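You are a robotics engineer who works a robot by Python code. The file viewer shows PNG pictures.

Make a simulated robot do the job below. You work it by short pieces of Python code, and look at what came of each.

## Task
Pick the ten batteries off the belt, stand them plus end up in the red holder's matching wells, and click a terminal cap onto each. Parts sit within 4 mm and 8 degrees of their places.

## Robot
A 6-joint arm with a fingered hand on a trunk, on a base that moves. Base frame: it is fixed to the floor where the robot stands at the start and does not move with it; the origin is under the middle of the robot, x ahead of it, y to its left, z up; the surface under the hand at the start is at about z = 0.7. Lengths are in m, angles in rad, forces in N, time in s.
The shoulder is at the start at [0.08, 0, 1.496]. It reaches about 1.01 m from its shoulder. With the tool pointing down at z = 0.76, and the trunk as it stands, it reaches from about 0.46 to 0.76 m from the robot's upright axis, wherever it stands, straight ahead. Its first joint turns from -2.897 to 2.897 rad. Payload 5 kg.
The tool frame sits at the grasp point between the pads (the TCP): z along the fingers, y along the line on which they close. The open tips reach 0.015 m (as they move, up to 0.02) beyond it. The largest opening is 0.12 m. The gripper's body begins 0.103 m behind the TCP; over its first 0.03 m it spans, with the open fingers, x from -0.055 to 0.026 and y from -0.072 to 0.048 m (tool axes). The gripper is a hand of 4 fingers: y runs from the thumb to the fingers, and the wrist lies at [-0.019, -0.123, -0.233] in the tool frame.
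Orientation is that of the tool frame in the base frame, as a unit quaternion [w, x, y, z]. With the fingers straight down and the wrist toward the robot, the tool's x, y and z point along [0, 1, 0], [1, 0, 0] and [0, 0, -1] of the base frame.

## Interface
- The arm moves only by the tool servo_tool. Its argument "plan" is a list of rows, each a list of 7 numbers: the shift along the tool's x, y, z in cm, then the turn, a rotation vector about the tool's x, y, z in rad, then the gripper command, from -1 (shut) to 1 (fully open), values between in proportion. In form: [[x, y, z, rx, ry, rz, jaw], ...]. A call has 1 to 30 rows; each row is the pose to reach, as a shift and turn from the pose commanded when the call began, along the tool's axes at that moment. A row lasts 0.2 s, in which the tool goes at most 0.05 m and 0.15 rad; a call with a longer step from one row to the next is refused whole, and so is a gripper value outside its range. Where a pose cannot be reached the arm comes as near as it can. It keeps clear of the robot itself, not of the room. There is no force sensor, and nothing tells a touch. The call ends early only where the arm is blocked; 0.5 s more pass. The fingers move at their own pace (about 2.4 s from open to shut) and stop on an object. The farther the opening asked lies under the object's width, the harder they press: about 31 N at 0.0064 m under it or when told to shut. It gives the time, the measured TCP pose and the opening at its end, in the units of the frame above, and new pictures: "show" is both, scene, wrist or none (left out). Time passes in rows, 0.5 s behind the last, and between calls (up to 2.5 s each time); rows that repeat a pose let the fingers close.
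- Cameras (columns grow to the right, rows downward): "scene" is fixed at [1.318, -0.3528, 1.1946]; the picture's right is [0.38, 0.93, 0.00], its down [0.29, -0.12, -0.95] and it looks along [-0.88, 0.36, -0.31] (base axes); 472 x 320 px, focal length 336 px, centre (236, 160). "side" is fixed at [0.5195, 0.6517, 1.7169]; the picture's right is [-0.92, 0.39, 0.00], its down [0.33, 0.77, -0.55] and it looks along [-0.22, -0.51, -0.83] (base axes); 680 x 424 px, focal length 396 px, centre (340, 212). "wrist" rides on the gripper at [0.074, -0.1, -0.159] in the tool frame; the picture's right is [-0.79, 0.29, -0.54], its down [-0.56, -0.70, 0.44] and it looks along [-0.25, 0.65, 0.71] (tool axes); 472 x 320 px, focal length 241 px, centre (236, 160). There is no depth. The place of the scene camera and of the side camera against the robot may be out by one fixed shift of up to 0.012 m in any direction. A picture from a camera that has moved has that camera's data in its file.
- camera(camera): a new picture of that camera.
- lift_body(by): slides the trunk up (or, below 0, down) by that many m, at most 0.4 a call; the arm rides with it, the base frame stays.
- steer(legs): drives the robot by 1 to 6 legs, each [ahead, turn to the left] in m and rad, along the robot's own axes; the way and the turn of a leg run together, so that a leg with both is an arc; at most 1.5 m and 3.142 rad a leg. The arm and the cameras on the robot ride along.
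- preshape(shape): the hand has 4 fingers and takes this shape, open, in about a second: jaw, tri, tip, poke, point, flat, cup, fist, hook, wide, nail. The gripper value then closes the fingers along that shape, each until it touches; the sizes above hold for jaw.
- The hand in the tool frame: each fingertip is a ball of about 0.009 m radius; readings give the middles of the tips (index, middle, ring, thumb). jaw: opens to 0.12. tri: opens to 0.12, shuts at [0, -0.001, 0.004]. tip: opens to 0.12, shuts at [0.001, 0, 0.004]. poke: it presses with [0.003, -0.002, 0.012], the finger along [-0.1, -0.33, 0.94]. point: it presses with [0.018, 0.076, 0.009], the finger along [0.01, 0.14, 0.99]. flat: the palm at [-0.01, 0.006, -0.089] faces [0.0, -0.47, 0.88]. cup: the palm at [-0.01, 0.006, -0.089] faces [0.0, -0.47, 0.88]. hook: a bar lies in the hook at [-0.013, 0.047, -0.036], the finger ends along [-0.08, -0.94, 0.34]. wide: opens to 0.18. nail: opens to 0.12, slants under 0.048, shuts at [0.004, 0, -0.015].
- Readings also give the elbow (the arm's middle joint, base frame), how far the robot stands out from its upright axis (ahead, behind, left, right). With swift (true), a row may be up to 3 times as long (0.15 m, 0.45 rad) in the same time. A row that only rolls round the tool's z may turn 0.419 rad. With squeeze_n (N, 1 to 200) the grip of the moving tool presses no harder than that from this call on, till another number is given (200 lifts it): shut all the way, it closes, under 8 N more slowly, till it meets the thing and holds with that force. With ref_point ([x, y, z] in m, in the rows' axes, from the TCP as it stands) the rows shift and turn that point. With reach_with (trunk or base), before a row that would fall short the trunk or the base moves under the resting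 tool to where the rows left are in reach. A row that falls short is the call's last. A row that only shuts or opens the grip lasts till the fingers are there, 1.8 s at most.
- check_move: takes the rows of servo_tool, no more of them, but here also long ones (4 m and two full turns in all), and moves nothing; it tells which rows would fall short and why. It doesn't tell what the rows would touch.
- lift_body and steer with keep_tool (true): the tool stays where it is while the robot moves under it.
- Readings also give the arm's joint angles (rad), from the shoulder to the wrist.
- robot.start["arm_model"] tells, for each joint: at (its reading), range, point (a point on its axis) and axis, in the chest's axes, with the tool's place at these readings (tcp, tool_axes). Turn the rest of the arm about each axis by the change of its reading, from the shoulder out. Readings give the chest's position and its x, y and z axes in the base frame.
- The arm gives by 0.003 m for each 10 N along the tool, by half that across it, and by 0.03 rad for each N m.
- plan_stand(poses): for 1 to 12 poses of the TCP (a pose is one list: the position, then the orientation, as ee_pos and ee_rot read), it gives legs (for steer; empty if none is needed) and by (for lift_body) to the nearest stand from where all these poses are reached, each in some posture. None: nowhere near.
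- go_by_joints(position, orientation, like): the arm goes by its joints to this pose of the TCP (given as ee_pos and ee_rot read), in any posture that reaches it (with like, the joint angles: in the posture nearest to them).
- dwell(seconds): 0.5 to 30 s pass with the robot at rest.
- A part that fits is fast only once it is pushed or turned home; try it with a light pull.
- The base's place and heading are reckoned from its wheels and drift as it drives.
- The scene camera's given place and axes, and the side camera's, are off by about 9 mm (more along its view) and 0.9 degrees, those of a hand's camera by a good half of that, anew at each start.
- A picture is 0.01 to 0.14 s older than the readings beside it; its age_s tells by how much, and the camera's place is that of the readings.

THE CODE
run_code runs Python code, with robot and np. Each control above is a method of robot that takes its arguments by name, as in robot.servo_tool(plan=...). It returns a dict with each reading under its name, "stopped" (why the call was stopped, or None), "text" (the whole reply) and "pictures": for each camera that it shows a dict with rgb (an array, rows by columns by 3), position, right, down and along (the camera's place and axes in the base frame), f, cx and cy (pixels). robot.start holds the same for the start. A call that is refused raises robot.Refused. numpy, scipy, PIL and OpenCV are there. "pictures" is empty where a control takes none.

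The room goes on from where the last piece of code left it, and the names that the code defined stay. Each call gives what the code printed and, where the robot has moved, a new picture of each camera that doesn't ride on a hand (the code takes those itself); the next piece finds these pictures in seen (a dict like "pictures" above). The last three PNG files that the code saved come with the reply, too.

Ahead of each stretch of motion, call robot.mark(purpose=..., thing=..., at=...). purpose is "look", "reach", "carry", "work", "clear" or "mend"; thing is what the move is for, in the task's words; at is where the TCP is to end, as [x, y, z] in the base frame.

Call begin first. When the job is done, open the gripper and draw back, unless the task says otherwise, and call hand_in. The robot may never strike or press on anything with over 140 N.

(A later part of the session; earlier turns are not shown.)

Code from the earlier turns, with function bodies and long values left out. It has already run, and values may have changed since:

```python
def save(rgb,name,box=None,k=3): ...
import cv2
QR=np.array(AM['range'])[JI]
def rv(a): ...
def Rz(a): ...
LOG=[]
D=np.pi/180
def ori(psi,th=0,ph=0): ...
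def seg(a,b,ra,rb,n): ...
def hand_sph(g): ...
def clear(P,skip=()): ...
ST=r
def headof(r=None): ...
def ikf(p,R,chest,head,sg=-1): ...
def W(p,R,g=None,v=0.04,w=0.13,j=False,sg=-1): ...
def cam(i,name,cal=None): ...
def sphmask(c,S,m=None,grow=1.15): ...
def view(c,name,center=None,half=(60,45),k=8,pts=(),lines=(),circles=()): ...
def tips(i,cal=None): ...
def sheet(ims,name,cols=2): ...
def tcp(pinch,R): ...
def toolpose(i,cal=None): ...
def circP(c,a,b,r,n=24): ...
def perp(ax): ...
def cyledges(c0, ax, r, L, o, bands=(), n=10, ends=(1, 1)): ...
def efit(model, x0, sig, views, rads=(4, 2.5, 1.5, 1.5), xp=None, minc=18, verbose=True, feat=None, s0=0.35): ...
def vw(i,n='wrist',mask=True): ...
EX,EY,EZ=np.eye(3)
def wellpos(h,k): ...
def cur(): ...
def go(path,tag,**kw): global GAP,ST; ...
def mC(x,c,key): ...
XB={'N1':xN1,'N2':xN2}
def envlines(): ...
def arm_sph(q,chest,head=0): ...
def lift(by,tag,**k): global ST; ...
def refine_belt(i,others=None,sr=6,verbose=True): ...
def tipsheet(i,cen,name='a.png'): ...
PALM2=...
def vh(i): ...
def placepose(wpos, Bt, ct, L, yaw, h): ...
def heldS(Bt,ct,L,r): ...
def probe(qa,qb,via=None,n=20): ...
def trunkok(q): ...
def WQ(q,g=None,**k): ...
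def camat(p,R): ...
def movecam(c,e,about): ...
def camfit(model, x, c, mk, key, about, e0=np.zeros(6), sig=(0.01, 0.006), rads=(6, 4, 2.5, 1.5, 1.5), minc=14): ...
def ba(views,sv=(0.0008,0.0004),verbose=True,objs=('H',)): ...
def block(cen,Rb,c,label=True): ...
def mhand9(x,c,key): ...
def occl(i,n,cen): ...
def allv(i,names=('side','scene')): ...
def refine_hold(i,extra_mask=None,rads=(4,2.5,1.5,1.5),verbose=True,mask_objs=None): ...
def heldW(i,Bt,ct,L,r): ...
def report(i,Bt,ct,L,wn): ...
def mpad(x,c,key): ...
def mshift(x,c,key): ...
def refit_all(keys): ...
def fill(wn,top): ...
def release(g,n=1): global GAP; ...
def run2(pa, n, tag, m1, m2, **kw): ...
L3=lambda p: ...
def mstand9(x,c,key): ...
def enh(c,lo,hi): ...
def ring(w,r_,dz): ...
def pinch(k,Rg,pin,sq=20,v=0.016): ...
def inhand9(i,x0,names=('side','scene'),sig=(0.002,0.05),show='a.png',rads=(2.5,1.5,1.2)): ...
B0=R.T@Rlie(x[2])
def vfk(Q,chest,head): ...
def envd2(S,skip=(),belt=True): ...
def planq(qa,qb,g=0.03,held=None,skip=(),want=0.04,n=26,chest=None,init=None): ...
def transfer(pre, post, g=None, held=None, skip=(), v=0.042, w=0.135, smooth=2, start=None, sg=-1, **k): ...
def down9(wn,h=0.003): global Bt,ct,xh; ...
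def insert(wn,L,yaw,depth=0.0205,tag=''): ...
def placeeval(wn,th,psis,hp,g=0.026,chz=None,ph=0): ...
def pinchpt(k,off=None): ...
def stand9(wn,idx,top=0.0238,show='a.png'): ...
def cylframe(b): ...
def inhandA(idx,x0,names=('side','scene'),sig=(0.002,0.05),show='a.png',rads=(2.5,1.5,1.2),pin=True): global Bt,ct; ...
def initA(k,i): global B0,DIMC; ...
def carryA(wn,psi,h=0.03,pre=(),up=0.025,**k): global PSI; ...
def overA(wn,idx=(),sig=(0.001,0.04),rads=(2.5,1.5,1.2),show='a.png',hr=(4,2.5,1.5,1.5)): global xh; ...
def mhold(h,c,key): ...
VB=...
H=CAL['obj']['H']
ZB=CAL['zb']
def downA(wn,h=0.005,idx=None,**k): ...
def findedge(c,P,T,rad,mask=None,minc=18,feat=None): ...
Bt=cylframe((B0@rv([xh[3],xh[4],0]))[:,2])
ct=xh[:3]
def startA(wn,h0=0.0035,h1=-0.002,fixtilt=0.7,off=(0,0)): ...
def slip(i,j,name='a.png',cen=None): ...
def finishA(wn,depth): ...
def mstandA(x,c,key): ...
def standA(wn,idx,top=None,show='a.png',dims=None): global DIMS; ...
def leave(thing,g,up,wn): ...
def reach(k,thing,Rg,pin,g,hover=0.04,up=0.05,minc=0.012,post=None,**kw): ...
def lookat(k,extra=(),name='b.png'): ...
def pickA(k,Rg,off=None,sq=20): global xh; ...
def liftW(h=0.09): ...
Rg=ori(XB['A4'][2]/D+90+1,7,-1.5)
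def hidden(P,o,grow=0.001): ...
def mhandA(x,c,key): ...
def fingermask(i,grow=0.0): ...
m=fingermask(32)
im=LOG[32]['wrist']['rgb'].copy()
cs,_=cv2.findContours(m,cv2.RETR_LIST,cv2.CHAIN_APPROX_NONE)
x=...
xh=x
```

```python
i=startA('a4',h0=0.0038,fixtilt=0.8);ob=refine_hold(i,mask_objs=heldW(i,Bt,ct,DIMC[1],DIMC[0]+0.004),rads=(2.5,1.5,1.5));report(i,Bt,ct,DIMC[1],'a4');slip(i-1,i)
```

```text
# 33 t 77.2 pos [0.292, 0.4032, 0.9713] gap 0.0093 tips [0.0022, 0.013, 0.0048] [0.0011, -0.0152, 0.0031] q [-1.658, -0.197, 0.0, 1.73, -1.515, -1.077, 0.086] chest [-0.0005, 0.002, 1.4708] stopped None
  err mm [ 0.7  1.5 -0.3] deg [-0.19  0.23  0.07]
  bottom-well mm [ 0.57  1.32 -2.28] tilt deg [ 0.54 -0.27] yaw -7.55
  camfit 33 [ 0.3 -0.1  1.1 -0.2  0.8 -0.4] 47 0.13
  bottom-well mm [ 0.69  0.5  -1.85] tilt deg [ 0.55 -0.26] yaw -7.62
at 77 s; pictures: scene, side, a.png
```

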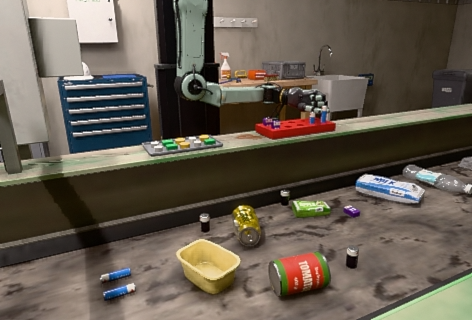

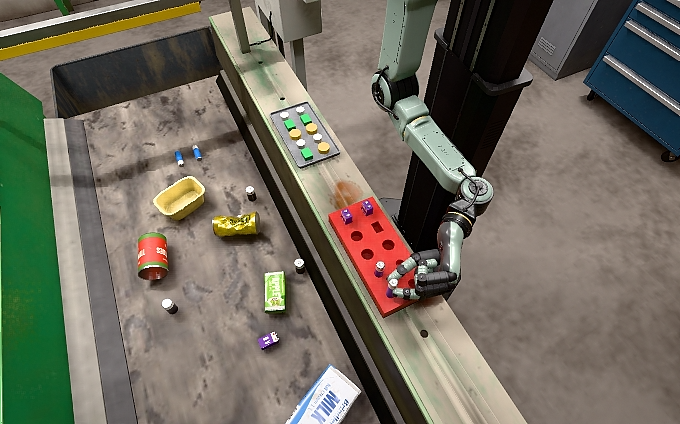

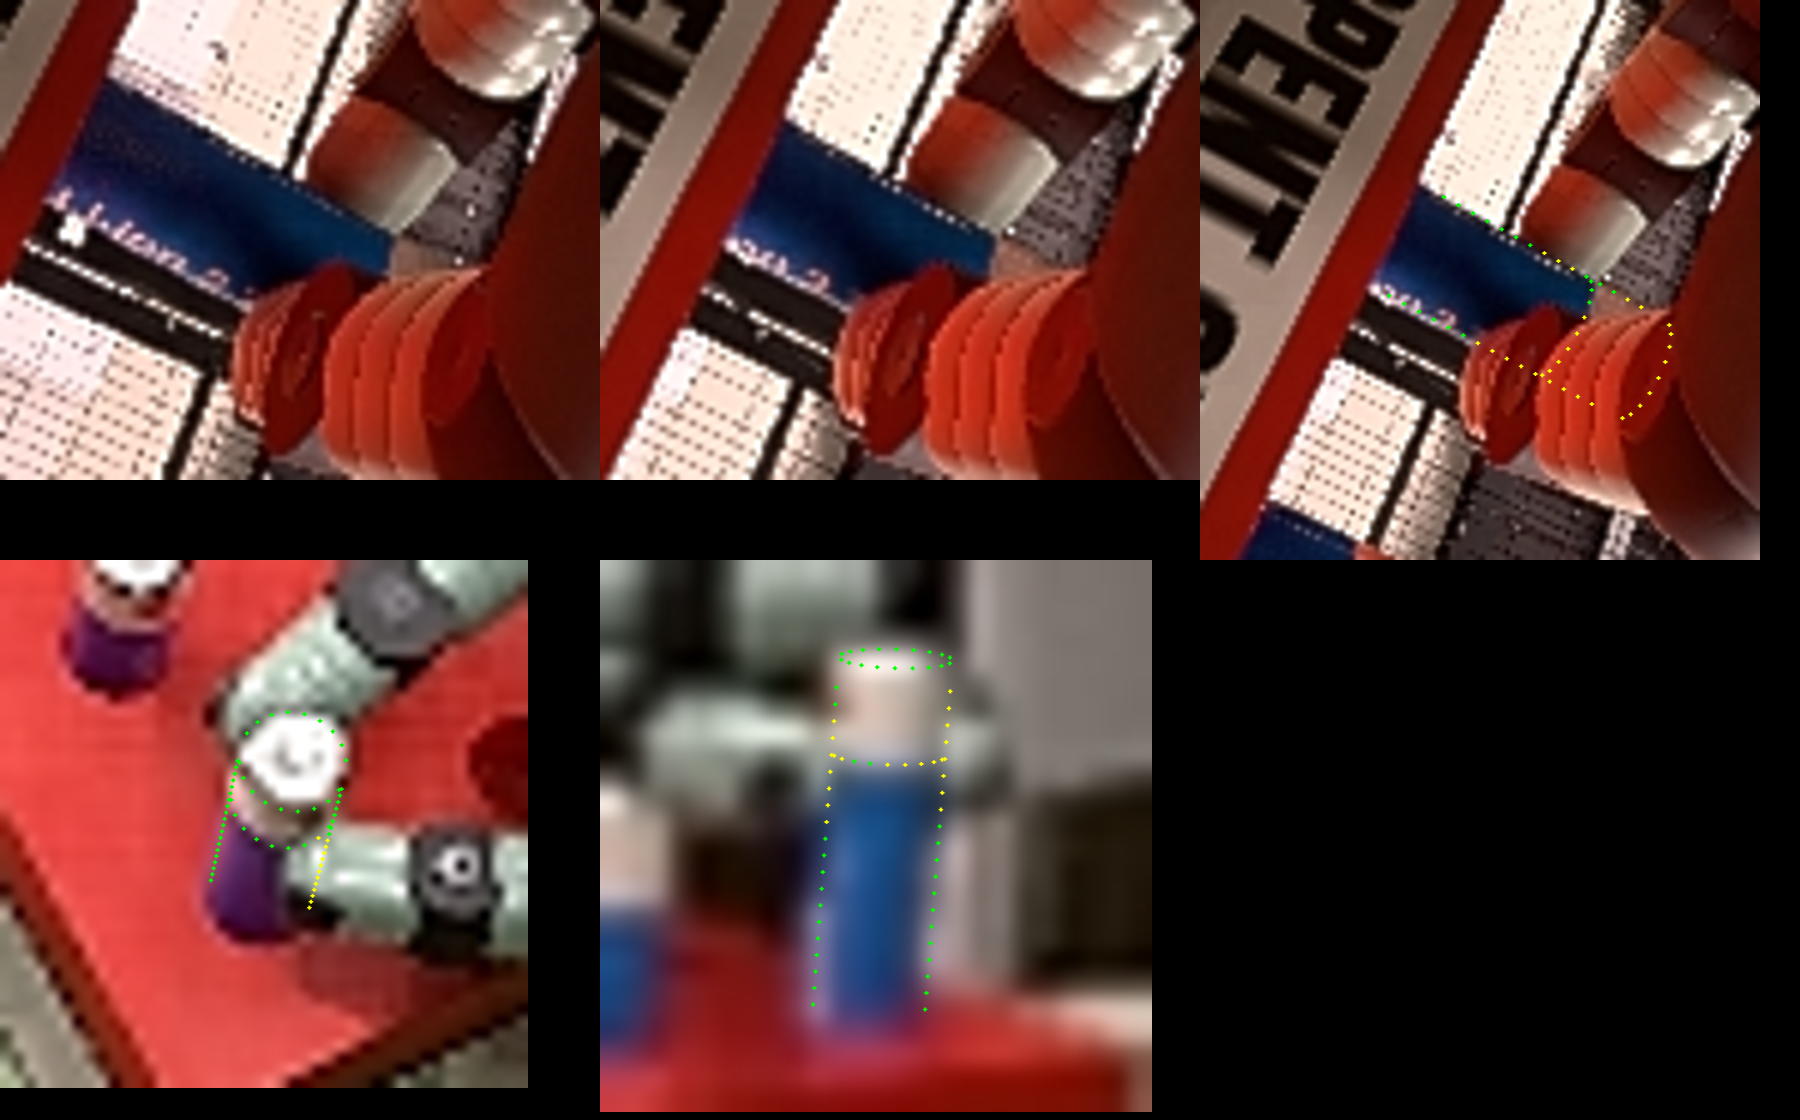

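```python
i=finishA('a4',0.019);slip(i-1,i);fill('a4',0.044)
DIMCC=np.array([0.0128,0.0484,0.035])
for k in('C1','C2','C3'):
    XB[k][2:]=DIMCC;XB[k]=efit(mC,XB[k],[0.002,0.002]+[1e-6]*3,[vw(0,'side'),vw(0,'scene')]+([vw(20),vw(23)] if k=='C3' else[]),rads=(2,1.5,1.5),verbose=False);print(k,XB[k])
def posescore(p,R,g,skip,ch=None,first=0,dz=0.07):
    ch=cur()[2] if ch is None else ch;hd=headof();q=ikf(p,R,ch,hd);q2=ikf(p+[0,0,dz],R,ch,hd)
    if q is None or q2 is None: return None
    hs=hand_sph(g)[first:];hs=np.c_[hs[:,:3]@R.T+p,hs[:,3]];c=clear(hs,skip);kc=min(c,key=c.get)
    lim=min(np.minimum(a-QR[:,0],QR[:,1]-a).min() for a in(q,q2));tk=min(trunkok(q),trunkok(q2));ca=min(clear(arm_sph(q,ch,hd),skip).values())
    return dict(q=q,hand=c[kc],at=kc,lim=lim,trunk=tk,arm=ca,ok=lim>0.06 and tk>0.04 and ca>0.02 and abs(q[4])>0.3 and q[2]>0.4)
def searchC(k,wn,qn,hmin=0.012,ch=None,top=6):
    res=[];wq=np.array([1,1,1,0.5,0.5,0.5])
    for th in range(-30,31,10):
        PK=[(psi,posescore(tcp(pinchpt(k),ori(psi,th)),ori(psi,th),0.042,(k,),ch)) for psi in range(-116,125,10)];PK=[a for a in PK if a[1] and a[1]['ok'] and a[1]['hand']>hmin]
        PLc=[(psi,posescore(tcp(wellpos(H,wn)+[0,0,0.017],ori(psi,th)),ori(psi,th),0.036,('holder',),ch)) for psi in range(-46,135,10)];PLc=[a for a in PLc if a[1] and a[1]['ok'] and a[1]['hand']>0.007]
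        for a in PK:
            for b in PLc: res.append((np.linalg.norm((a[1]['q']-qn)*wq)+np.linalg.norm((a[1]['q']-b[1]['q'])*wq)-15*min(b[1]['hand'],0.015)-10*min(a[1]['hand'],0.025),th,a,b))
    res.sort(key=lambda r:r[0])
    for c,th,a,b in res[:top]: print(round(c,2),'th',th,'pick',a[0],a[1]['q'].round(2),a[1]['at'],round(a[1]['hand'],3),round(a[1]['arm'],3),'place',b[0],b[1]['q'].round(2),b[1]['at'],round(b[1]['hand'],3))
qn=cur()[3];print('C2');searchC('C2','c3',qn,0.002);print('C1');searchC('C1','c1',np.array([-0.9,0,2,0,-1.2,0]))
```

```text
# 34 t 78.4 pos [0.2911, 0.4015, 0.9537] gap 0.0093 tips [0.0022, 0.013, 0.0048] [0.0011, -0.0152, 0.0031] q [-1.665, -0.19, 0.0, 1.665, -1.55, -1.082, 0.145] chest [-0.0005, 0.002, 1.4708] stopped None
  err mm [-0.8 -0.3 -0.6] deg [-0.04 -0.1   0.1 ]
  bottom-well mm [ -0.76  -0.32 -19.58] tilt deg [ 0.07 -0.03] yaw -7.52
C1 [ 0.4967 -0.1255  0.0128  0.0484  0.035 ]
C2 [0.4387 0.1669 0.0128 0.0484 0.035 ]
C3 [0.789  0.1469 0.0128 0.0484 0.035 ]
C2
3.32 th 10 pick 94 [-0.11  0.17  1.2   0.65 -1.52 -1.56] ledge 0.005 0.045 place 64 [-0.61 -0.21  2.23  0.43 -1.5  -0.37] bat_a2 0.011
3.44 th 20 pick 94 [-0.11  0.3   0.96  0.66 -1.58 -1.52] skirt 0.005 0.056 place 74 [-0.48 -0.1   2.08  0.68 -1.68 -0.51] bat_a2 0.008
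3.46 th 20 pick 94 [-0.11  0.3   0.96  0.66 -1.58 -1.52] skirt 0.005 0.056 place 64 [-0.49 -0.16  2.15  0.61 -1.57 -0.38] bat_a2 0.013
3.54 th 20 pick 94 [-0.11  0.3   0.96  0.66 -1.58 -1.52] skirt 0.005 0.056 place 54 [-0.53 -0.23  2.2   0.52 -1.46 -0.22] bat_a2 0.018
3.87 th 30 pick 94 [-0.1   0.49  0.58  0.66 -1.57 -1.53] skirt 0.005 0.081 place 74 [-0.41 -0.04  1.96  0.82 -1.74 -0.48] bat_a2 0.01
3.93 th 30 pick 94 [-0.1   0.49  0.58  0.66 -1.57 -1.53] skirt 0.005 0.081 place 64 [-0.4  -0.12  2.04  0.77 -1.63 -0.37] bat_a2 0.013
C1
2.24 th -10 pick -46 [ 0.07 -0.05  1.48 -0.61 -1.09  0.87] skirt 0.025 0.021 place 24 [-1.09 -0.3   2.32 -0.51 -1.57  0.5 ] bat_n1 0.024
2.26 th -10 pick -46 [ 0.07 -0.05  1.48 -0.61 -1.09  0.87] skirt 0.025 0.021 place 14 [-1.14 -0.25  2.29 -0.6  -1.68  0.66] bat_n1 0.028
2.3 th -10 pick -56 [ 0.04 -0.01  1.43 -0.65 -1.21  1.05] skirt 0.029 0.023 place 24 [-1.09 -0.3   2.32 -0.51 -1.57  0.5 ] bat_n1 0.024
2.3 th -10 pick -56 [ 0.04 -0.01  1.43 -0.65 -1.21  1.05] skirt 0.029 0.023 place 14 [-1.14 -0.25  2.29 -0.6  -1.68  0.66] bat_n1 0.028
2.3 th -20 pick -46 [-0.01  0.02  1.37 -0.73 -1.22  0.89] skirt 0.025 0.022 place 24 [-1.21 -0.23  2.25 -0.68 -1.69  0.48] bat_n1 0.024
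2.31 th -20 pick -46 [-0.01  0.02  1.37 -0.73 -1.22  0.89] skirt 0.025 0.022 place 34 [-1.18 -0.29  2.29 -0.59 -1.57  0.33] bat_n1 0.019
at 78 s; pictures: scene, side, a.png
```

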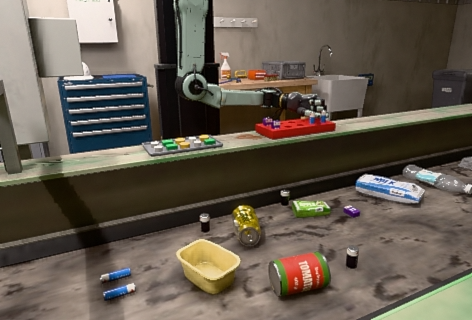

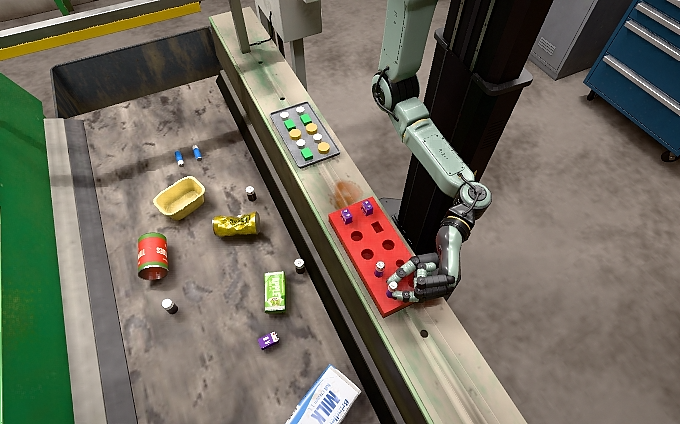

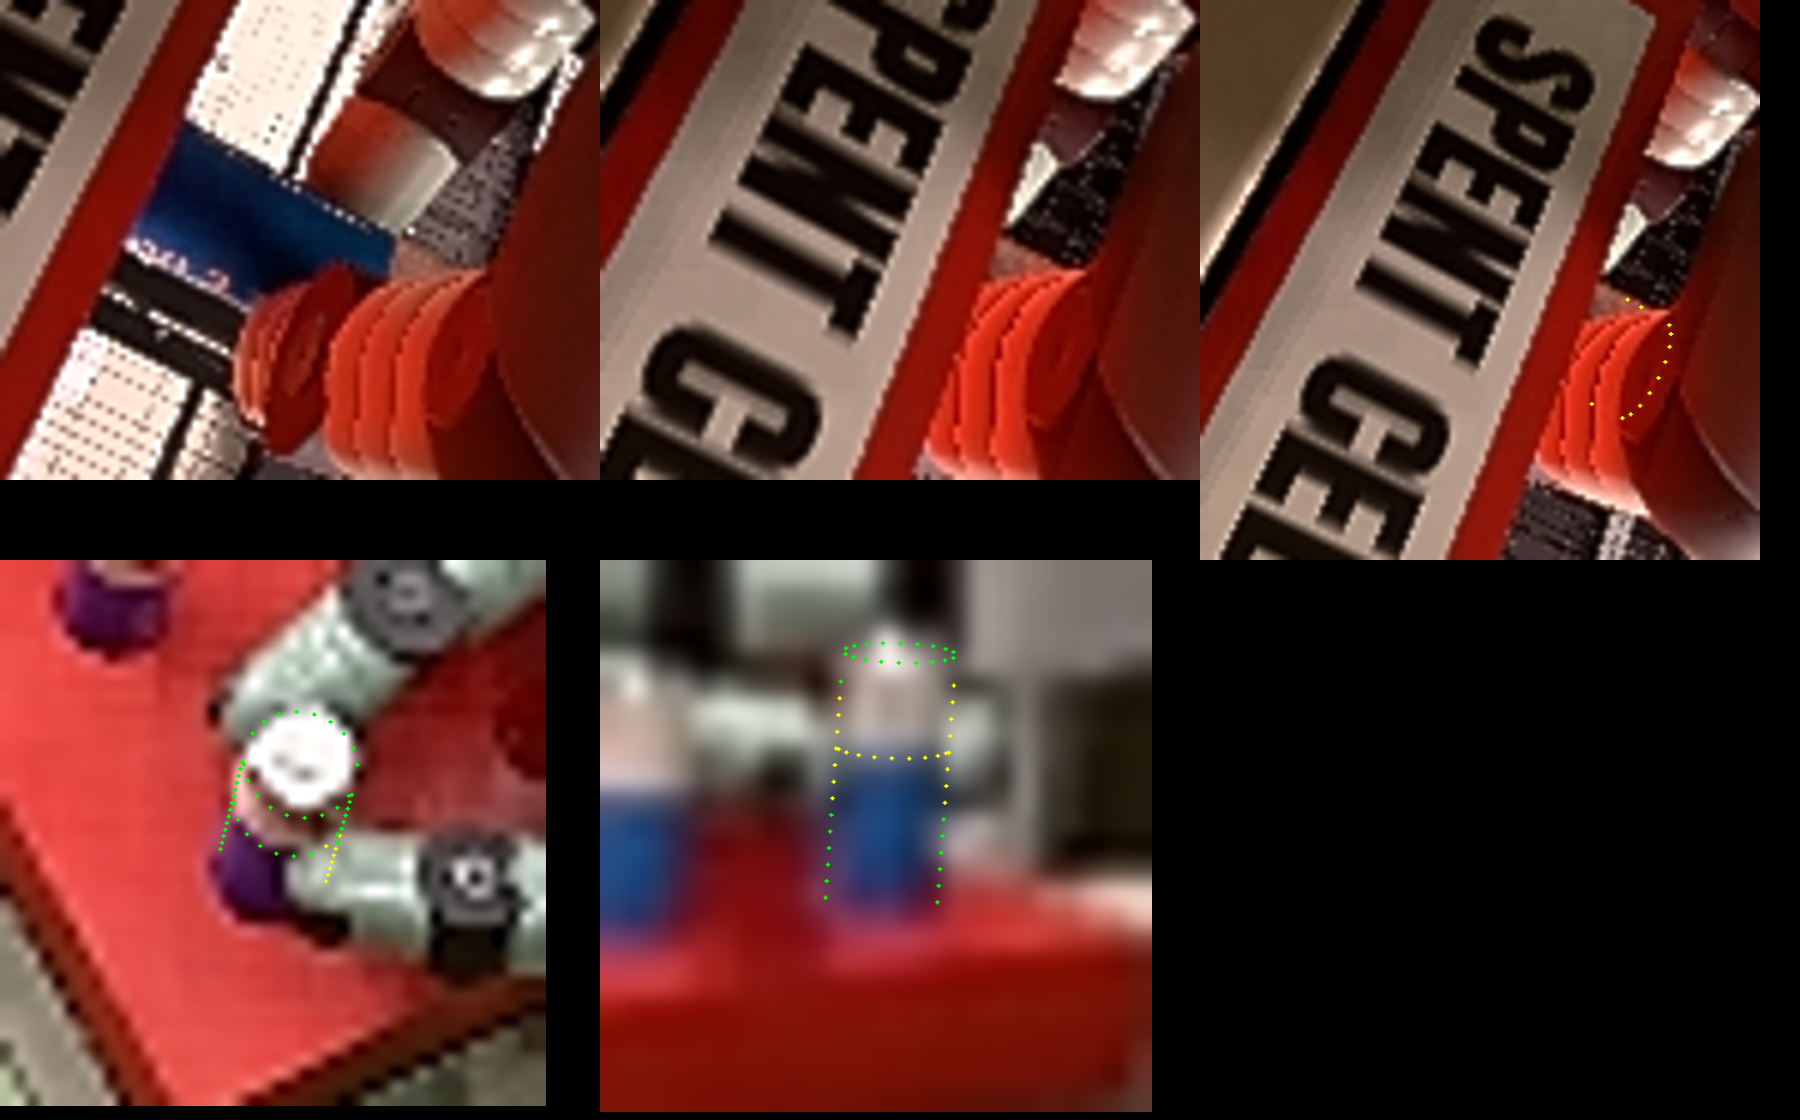

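```python
i=leave('blue cell',0.027,0.055,'a4');standA('a4',[i],top=0.0407)
Rg=ori(94,21,-1.5);pinC=lambda k,R:pinchpt(k)-R[:,2]*0.0015
pb=reach('C2','black cell',Rg,pinC('C2',Rg),0.044,hover=0.045,up=0.06)
if pb is None: lookat('C2')
```

```text
rows 4 q end [-1.66 -0.21  1.85 -1.47 -1.09 -0.03] lim margin [1.2  0.94 0.72 1.31 0.92 2.86] min|q6| 1.08 max dq [0.   0.01 0.09 0.04 0.   0.09]
  close: {('hand', 'ledge'): (0.034, 0), ('hand', 'holder'): (0.012, 0), ('hand', 'bat_a2'): (0.014, 0)}
  check: every row is in reach
# 35 t 80.5 pos [0.2926, 0.4007, 1.0092] gap 0.0288 tips [0.0014, 0.0234, 0.0049] [0.0011, -0.0239, 0.0031] q [-1.66, -0.209, 0.0, 1.848, -1.463, -1.089, -0.04] chest [-0.0005, 0.002, 1.4708] stopped None
  err mm [ 1.7 -0.2  0.4] deg [-0.07  0.16  0.01]
  camfit 35 [-0.1 -0.4  0.9  0.4  0.4 -0.3] 87 0.08
a4 top-well mm [-1.1 -0.7 40.9] tilt [ 0.3 -1.1]
rows 21 q end [-0.09  0.27  1.14  0.69 -1.72 -1.43] lim margin [1.21 0.95 0.61 1.43 0.15 1.57] min|q6| 1.09 max dq [0.11 0.06 0.11 0.15 0.08 0.09]
  close: {('hand', 'skirt'): (0.028, 20), ('hand', 'bat_a4'): (0.031, 0)}
  check: every row is in reach
# 36 t 85.2 pos [0.4433, 0.1683, 0.7881] gap 0.0425 tips [0.0002, 0.0302, 0.0049] [-0.0006, -0.0314, 0.0022] q [-0.099, 0.267, 0.0, 1.14, 0.691, -1.712, -1.431] chest [-0.0004, 0.0018, 1.4708] stopped None
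  err mm [ 1.3  1.3 -0.5] deg [ 0.14 -0.29 -0.07]
no belt matches
fit [0.4391 0.1668 0.0128 0.0484 0.035 ] 
 +- [0.0002 0.0002 0.     0.     0.    ] 
 n,med [(30, 0.87), (56, 0.27), (53, 0.45)]
[0.4387 0.1669 0.0128 0.0484 0.035 ]
at 85 s; pictures: scene, side, a.png, b.png
```

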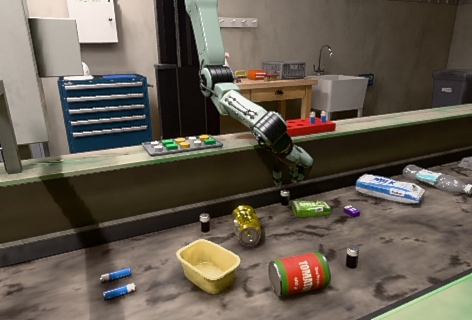

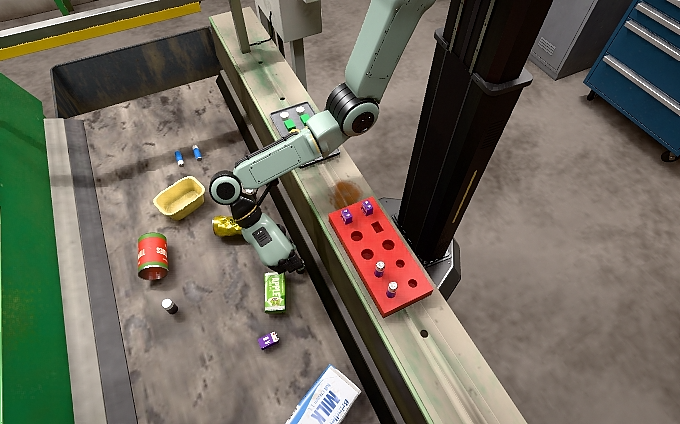

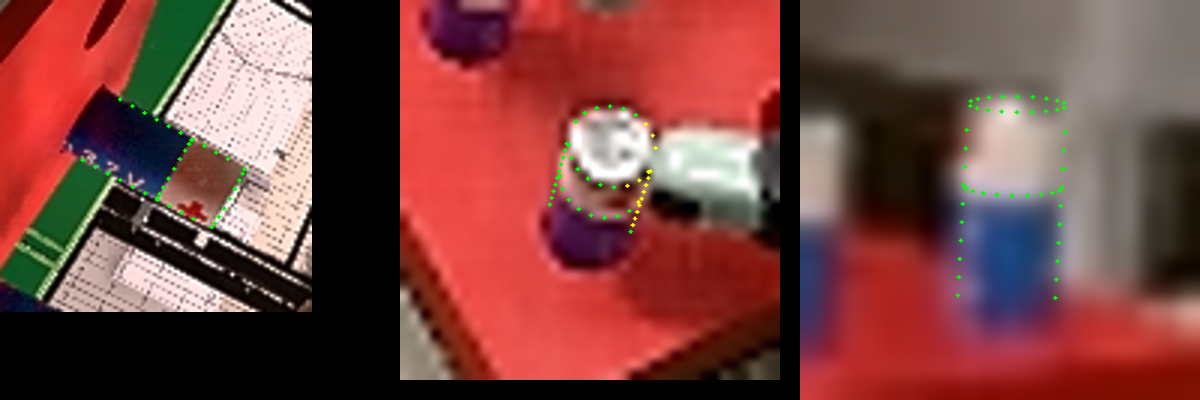

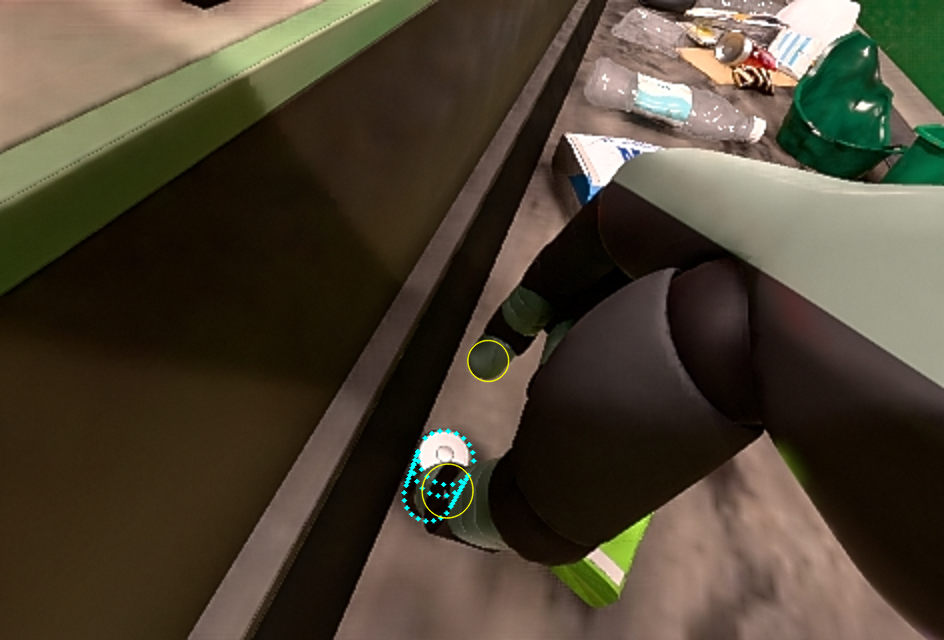

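```python
def initC(k,i):
    global B0,DIMC
    x=XB[k];p,R=toolpose(i);DIMC=DIMCC;B0=cylframe(R.T@EZ);return np.r_[R.T@(np.r_[x[:2],ZB+DIMCC[1]/2]-p),0,0]
def pickC(k,Rg,sq=20):
    global xh
    i=pinch(k,Rg,pinC(k,Rg),sq=sq);refine_belt(i,VB)
    x0=initC(k,i);print(x0);xh=inhandA([i],x0,names=('scene',),show='c.png',rads=(2.5,1.5,1.2),sig=(0.001,0.015));return i
i=pickC('C2',Rg)
if 0.016<ST['finger_gap']<0.028:
    p,R=cur()[:2];pa,ok,wst=carryA('c3',56,h=0.05,pre=[W(p+[0.001,0,0.02],R,v=0.018),W(p+[0.02,0,0.09],R)])
    print(np.array([a[0] for a in pa]).round(3)[::2])
```

```text
rows 5 q end [-0.09  0.32  0.92  0.68 -1.59 -1.54] lim margin [2.77 1.43 0.89 2.17 0.31 1.47] min|q6| 1.59 max dq [0.   0.02 0.07 0.   0.04 0.03]
  close: {('hand', 'skirt'): (0.006, 2), ('hand', 'apple'): (0.023, 4)}
  check: every row is in reach
# 37 t 88.1 pos [0.4414, 0.1668, 0.7427] gap 0.0194 tips [0.0021, 0.0171, 0.0049] [0.0007, -0.0214, 0.0034] q [-0.098, 0.319, 0.0, 0.927, 0.679, -1.595, -1.541] chest [-0.0005, 0.0018, 1.4708] stopped None
  err mm [-0.4 -0.4  0.3] deg [ 0.18 -0.23  0.48]
no belt matches
[-0.0046 -0.0005  0.0185  0.      0.    ]
  wrist only [-0.0039 -0.0021  0.0202  0.0215 -0.0105]
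fit [-0.003  -0.0024  0.0183  0.0088 -0.0192] 
 +- [0.0002 0.0003 0.0004 0.0065 0.008 ] 
 n,med [(37, 0.41), (50, 0.54)]
  pinch in cell frame mm [ 0.1 -0.8 14.7] axis [ 0.3461  0.0099 -0.9381]
rows 14 q end [-0.51 -0.14  2.34  0.55 -1.68 -0.14] lim margin [2.35 1.01 0.21 2.12 0.16 1.47] min|q6| 1.6 max dq [0.07 0.06 0.17 0.05 0.07 0.17]
  close: {('hand', 'skirt'): (-0.0, 0), ('hand', 'apple'): (0.026, 2), ('hand', 'bat_a2'): (0.034, 13)}
  check: every row is in reach
[[0.442 0.167 0.748]
 [0.451 0.167 0.793]
 [0.452 0.186 0.863]
 [0.429 0.225 0.929]
 [0.391 0.26  0.989]
 [0.334 0.288 1.034]
 [0.311 0.297 1.028]]
at 88 s; pictures: scene, side, c.png
```

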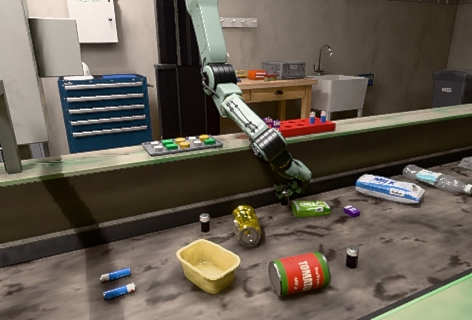

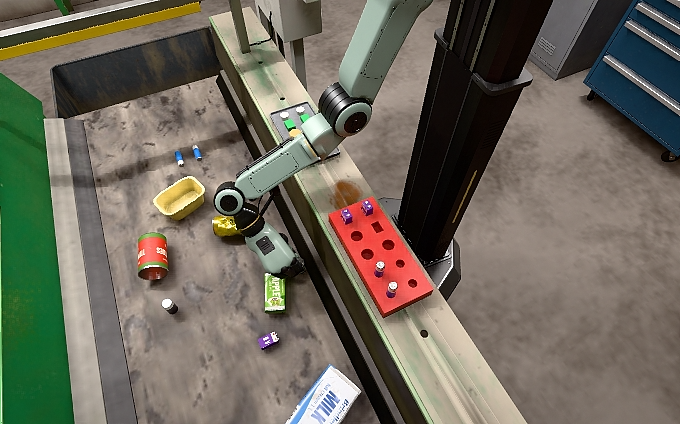

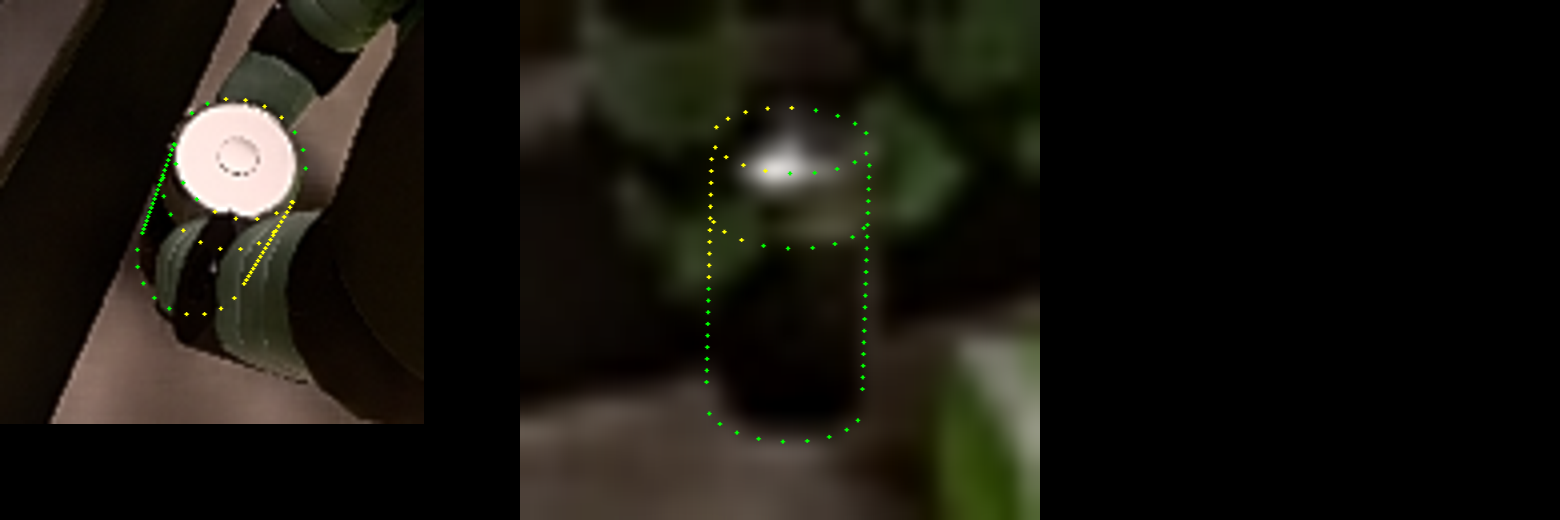

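```python
cC=np.r_[XB['C3'][:2],ZB+0.03];cC2=np.r_[XB['C2'][:2],ZB+0.04]
ims=[view(cam(k,'wrist'),None,cC,(22,26),10) for k in(20,21,22,7)]+[view(cam(36,'wrist'),None,cC2,(22,26),10),view(cam(37,'wrist'),None,cC2,(26,26),10)]
sheet(ims,'a.png',3)
```

```text
at 88 s; pictures: a.png
```

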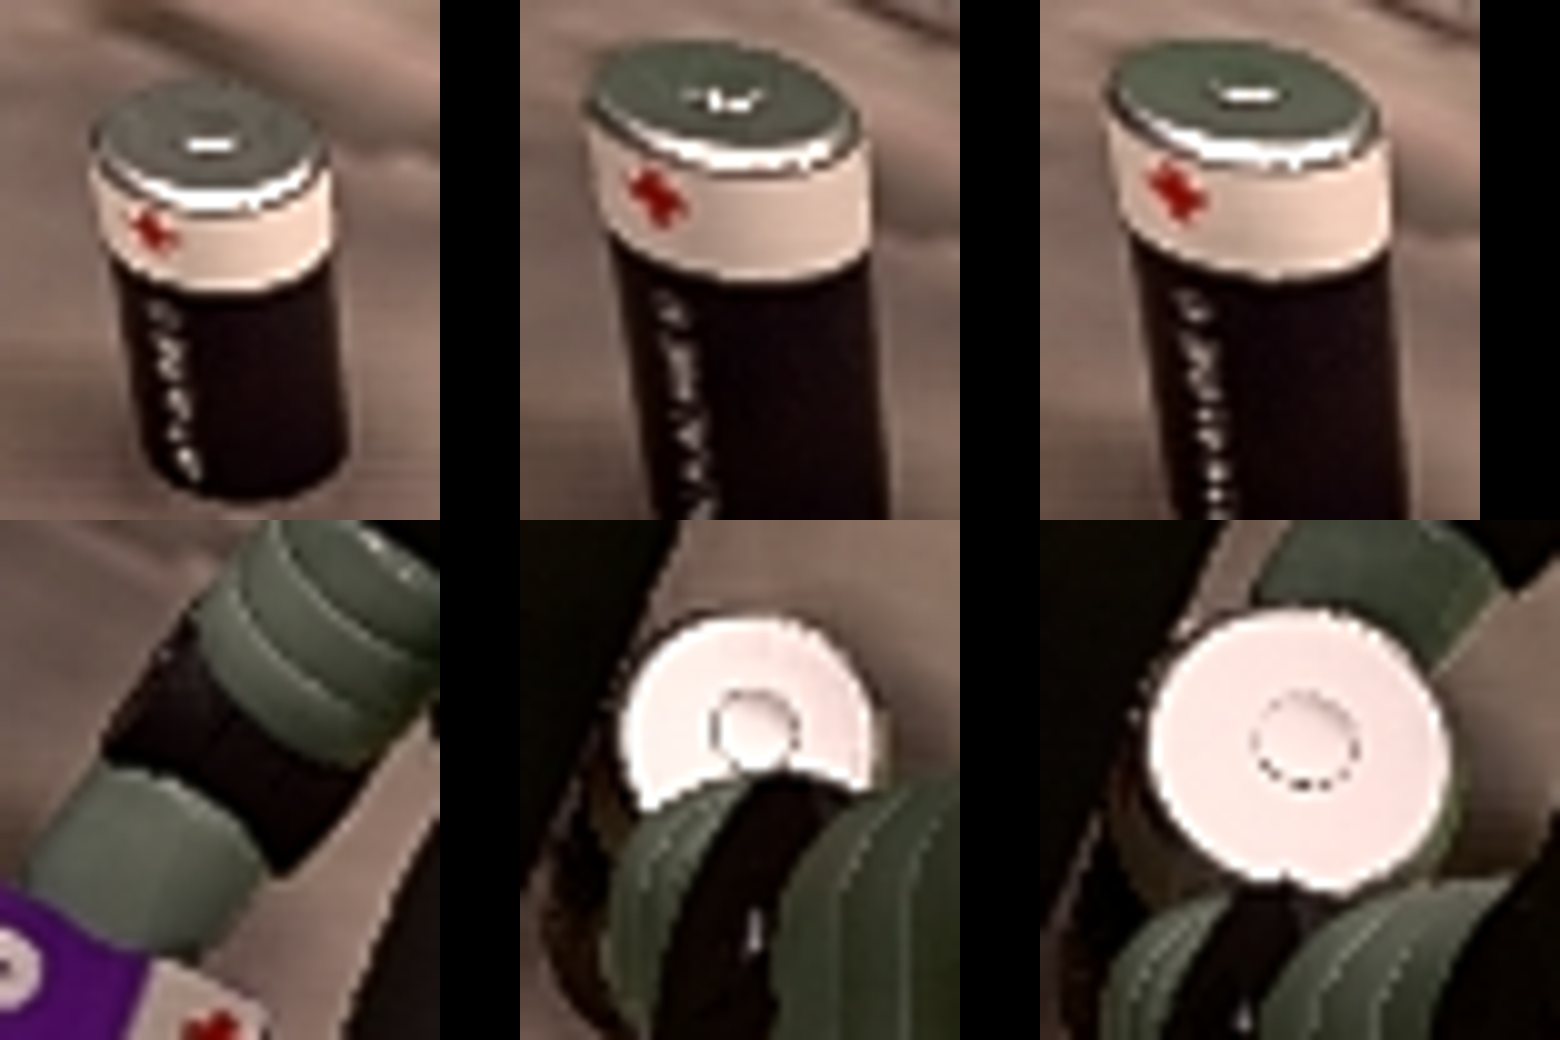

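```python
def cellC(c0,ax,c,dims,rt):
    P,T,K=cyledges(c0+ax*0.001,ax,dims[0],dims[1]-0.003,c['position'],bands=(dims[2]-0.001,),n=16,ends=(1,0))
    a,b=perp(ax);p,t,nr=circP(c0+ax*dims[1],a,b,rt,32);v=c['position']-c0-ax*dims[1];el=v@ax/np.linalg.norm(v)
    return np.r_[P,p],np.r_[T,t],np.r_[K,np.full(32,el>0.35)]
def mC2(x,c,key): return cellC(np.array([x[0],x[1],ZB]),EZ,c,x[2:5],x[5])
x=efit(mC2,[*XB['C3'][:2],0.013,0.0488,0.035,0.012],[0.002]*6,[vw(k) for k in(2,20,21,22,23)],rads=(2,1.5,1.2))
x2=efit(mC2,[*XB['C2'][:2],*x[2:]],[0.002]*2+[1e-5]*3+[0.001],[vh(36)],rads=(2.5,1.5,1.2))
DIMCC=x[2:5].copy();RT=0.0119;DIMC=DIMCC
def mhandA(x,c,key):
    p,R=toolpose(key);Bc=B0@rv([x[3],x[4],0]);ax=R@Bc[:,2];c0=p+R@x[:3]-ax*DIMC[1]/2
    P,T,K=cyledges(c0,ax,DIMC[0],DIMC[1],c['position'],bands=(DIMC[2],),n=20) if DIMC[0]<0.01 else cellC(c0,ax,c,DIMC,RT)
    return P,T,K&~hidden(P,c['position'])
x0=initC('C2',37);x0[1]=-0.002;xh=inhandA([37],x0,names=(),show='c.png',rads=(2.5,1.5,1.2),sig=(0.0008,0.015))
p,R=cur()[:2];pa,ok,wst=carryA('c3',56,h=0.05,pre=[W(p+[0.002,0,0.02],R,v=0.018),W(p+[0.02,0,0.09],R)],v=0.036)
if ok:
    robot.mark(purpose='carry',thing='black cell',at=L3(wellpos(H,'c3')+[0,0,0.02]));go(pa,'C2c');overA('c3',rads=(2.5,1.5,1.2),sig=(0.0008,0.025))
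```

```text
fit [0.7887 0.1465 0.0129 0.0492 0.0359 0.0114] 
 +- [0.0001 0.0001 0.     0.0001 0.0001 0.0001] 
 n,med [(81, 0.34), (77, 0.14), (82, 0.17), (82, 0.16), (79, 0.23)]
fit [0.4381 0.1671 0.0129 0.0492 0.0359 0.0114] 
 +- [0.0001 0.0002 0.     0.     0.     0.0001] 
 n,med [(41, 0.15)]
  wrist only [-0.0035 -0.0032  0.0196 -0.0078 -0.0013]
fit [-0.0035 -0.0031  0.0196 -0.0073 -0.0024] 
 +- [0.0002 0.0004 0.0006 0.0046 0.0085] 
 n,med [(43, 0.26)]
  pinch in cell frame mm [ 0.6 -1.  16.2] axis [ 0.361   0.0266 -0.9322]
rows 15 q end [-0.49 -0.14  2.34  0.58 -1.66 -0.15] lim margin [2.37 1.01 0.2  2.11 0.16 1.47] min|q6| 1.6 max dq [0.06 0.05 0.15 0.05 0.08 0.15]
  close: {('hand', 'skirt'): (-0.0, 0), ('hand', 'apple'): (0.025, 2), ('hand', 'bat_a2'): (0.034, 14)}
  check: every row is in reach
# 38 t 91.6 pos [0.3126, 0.2998, 1.0244] gap 0.019 tips [0.0021, 0.0171, 0.0049] [0.0007, -0.0214, 0.0034] q [-0.504, -0.131, 0.0, 2.335, 0.571, -1.667, -0.133] chest [-0.0005, 0.0019, 1.4708] stopped None
  err mm [1.3 2.9 0.3] deg [-0.23  0.27 -0.04]
  bottom-well mm [ 1.21  2.67 50.32] tilt deg [0.28 0.21] yaw -37.53
  camfit 38 [ 0.4 -0.  -0.1 -0.6  0.9  0.4] 104 0.13
  sd [1.0687 1.1567 0.7936 0.1281 0.1277 0.2339]
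  wrist only [-0.0037 -0.0024  0.02   -0.0083 -0.0109]
fit [-0.0035 -0.0026  0.0194 -0.0112 -0.0136] 
 +- [0.0001 0.0001 0.0002 0.0044 0.0058] 
 n,med [(42, 0.25), (61, 0.3), (35, 0.23)]
  pinch in cell frame mm [ 0.2 -1.  16. ] axis [ 0.3648  0.0154 -0.931 ]
  bottom-well mm [ 2.36  2.23 50.15] tilt deg [-0.28 -0.13] yaw -37.53
at 92 s; pictures: scene, side, c.png, a.png, b.png
```

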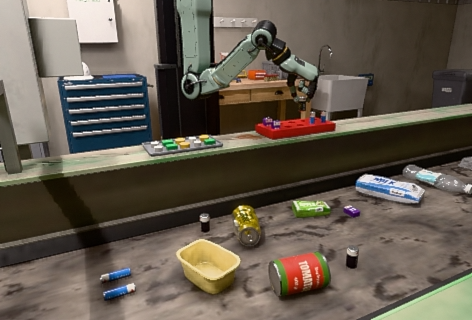

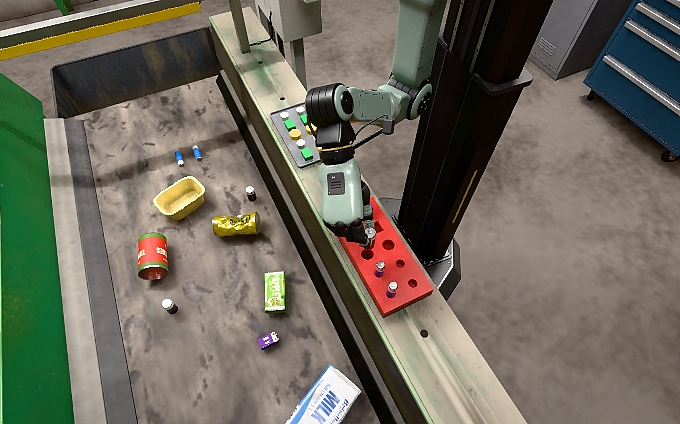

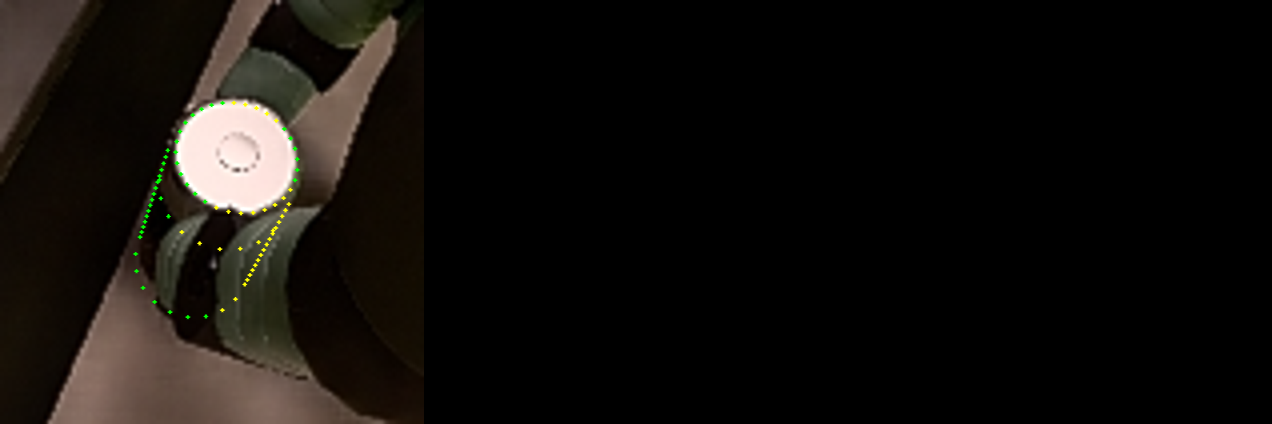

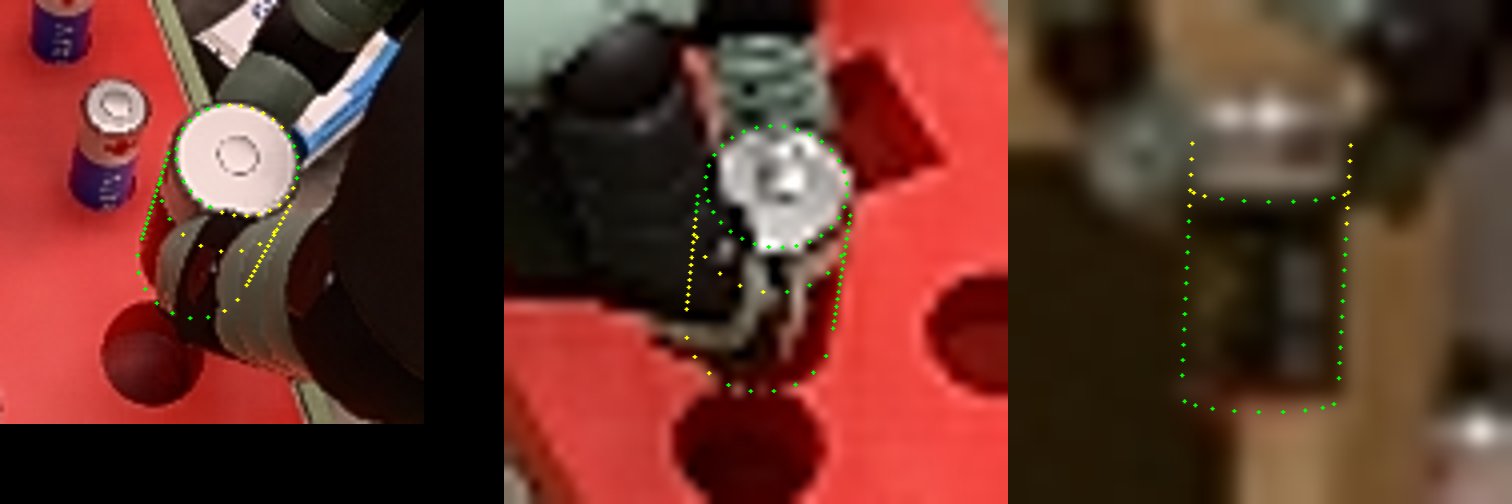

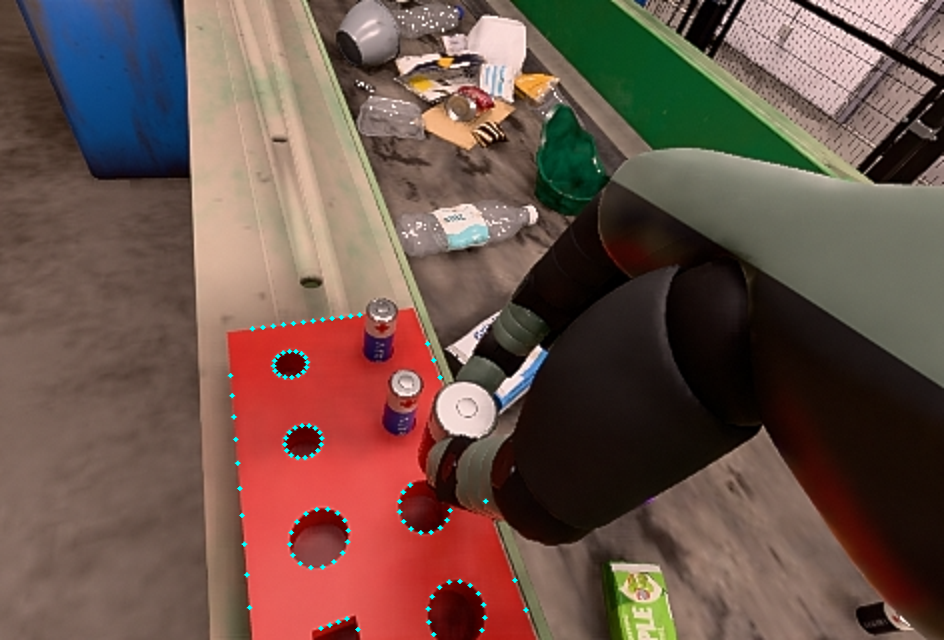

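```python
RT=0.0115;xh=inhandA([38],xh,sig=(0.0008,0.025),show=None);report(38,Bt,ct,DIMC[1],'c3')
e=downA('c3',h=0.0035)
```

```text
wrist only [-0.0034 -0.0017  0.0195 -0.0144 -0.0519]
fit [-0.0032 -0.0025  0.019  -0.0196 -0.03  ] 
 +- [0.0001 0.0002 0.0002 0.0038 0.0074] 
 n,med [(43, 0.22), (63, 0.26), (35, 0.14)]
  pinch in cell frame mm [ 0.3 -1.2 15.5] axis [ 0.3726 -0.001  -0.928 ]
  bottom-well mm [ 2.82  2.58 50.68] tilt deg [-1.24 -0.59] yaw -37.53
rows 5 q end [-0.49 -0.18  2.23  0.57 -1.56 -0.21] lim margin [2.37 0.97 0.24 2.29 0.35 2.79] min|q6| 1.56 max dq [0.01 0.01 0.03 0.   0.03 0.02]
  close: {('hand', 'holder'): (0.033, 4), ('hand', 'bat_a2'): (0.022, 4)}
  check: every row is in reach
# 39 t 92.9 pos [0.313, 0.2971, 0.9787] gap 0.019 tips [0.0021, 0.0171, 0.0049] [0.0007, -0.0214, 0.0034] q [-0.499, -0.182, 0.0, 2.236, 0.569, -1.56, -0.202] chest [-0.0002, 0.002, 1.4708] stopped None
  err mm [ 0.9 -0.1  1.2] deg [ 0.03 -0.14 -0.39]
  bottom-well mm [ 1.05 -0.07  4.7 ] tilt deg [-0.14 -0.02] yaw -37.88
  camfit 39 [ 0.3  0.1 -0.6 -0.6  0.4  0.2] 101 0.14
  sd [0.9925 1.1493 0.7038 0.0783 0.0922 0.1786]
  wrist only [-0.0033 -0.0019  0.0193 -0.0099 -0.0531]
fit [-0.0032 -0.0019  0.0191 -0.0145 -0.0553] 
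 +- [0.0001 0.0001 0.0001 0.0029 0.0045] 
 n,med [(42, 0.17), (63, 0.29), (35, 0.25), (42, 0.19), (64, 0.29), (41, 0.25)]
  pinch in cell frame mm [ 0.2 -1.2 15.6] axis [ 0.3678 -0.0263 -0.9295]
  bottom-well mm [2.16 0.54 4.41] tilt deg [-0.81 -1.32] yaw -37.85
at 93 s; pictures: scene, side, a.png, b.png
```

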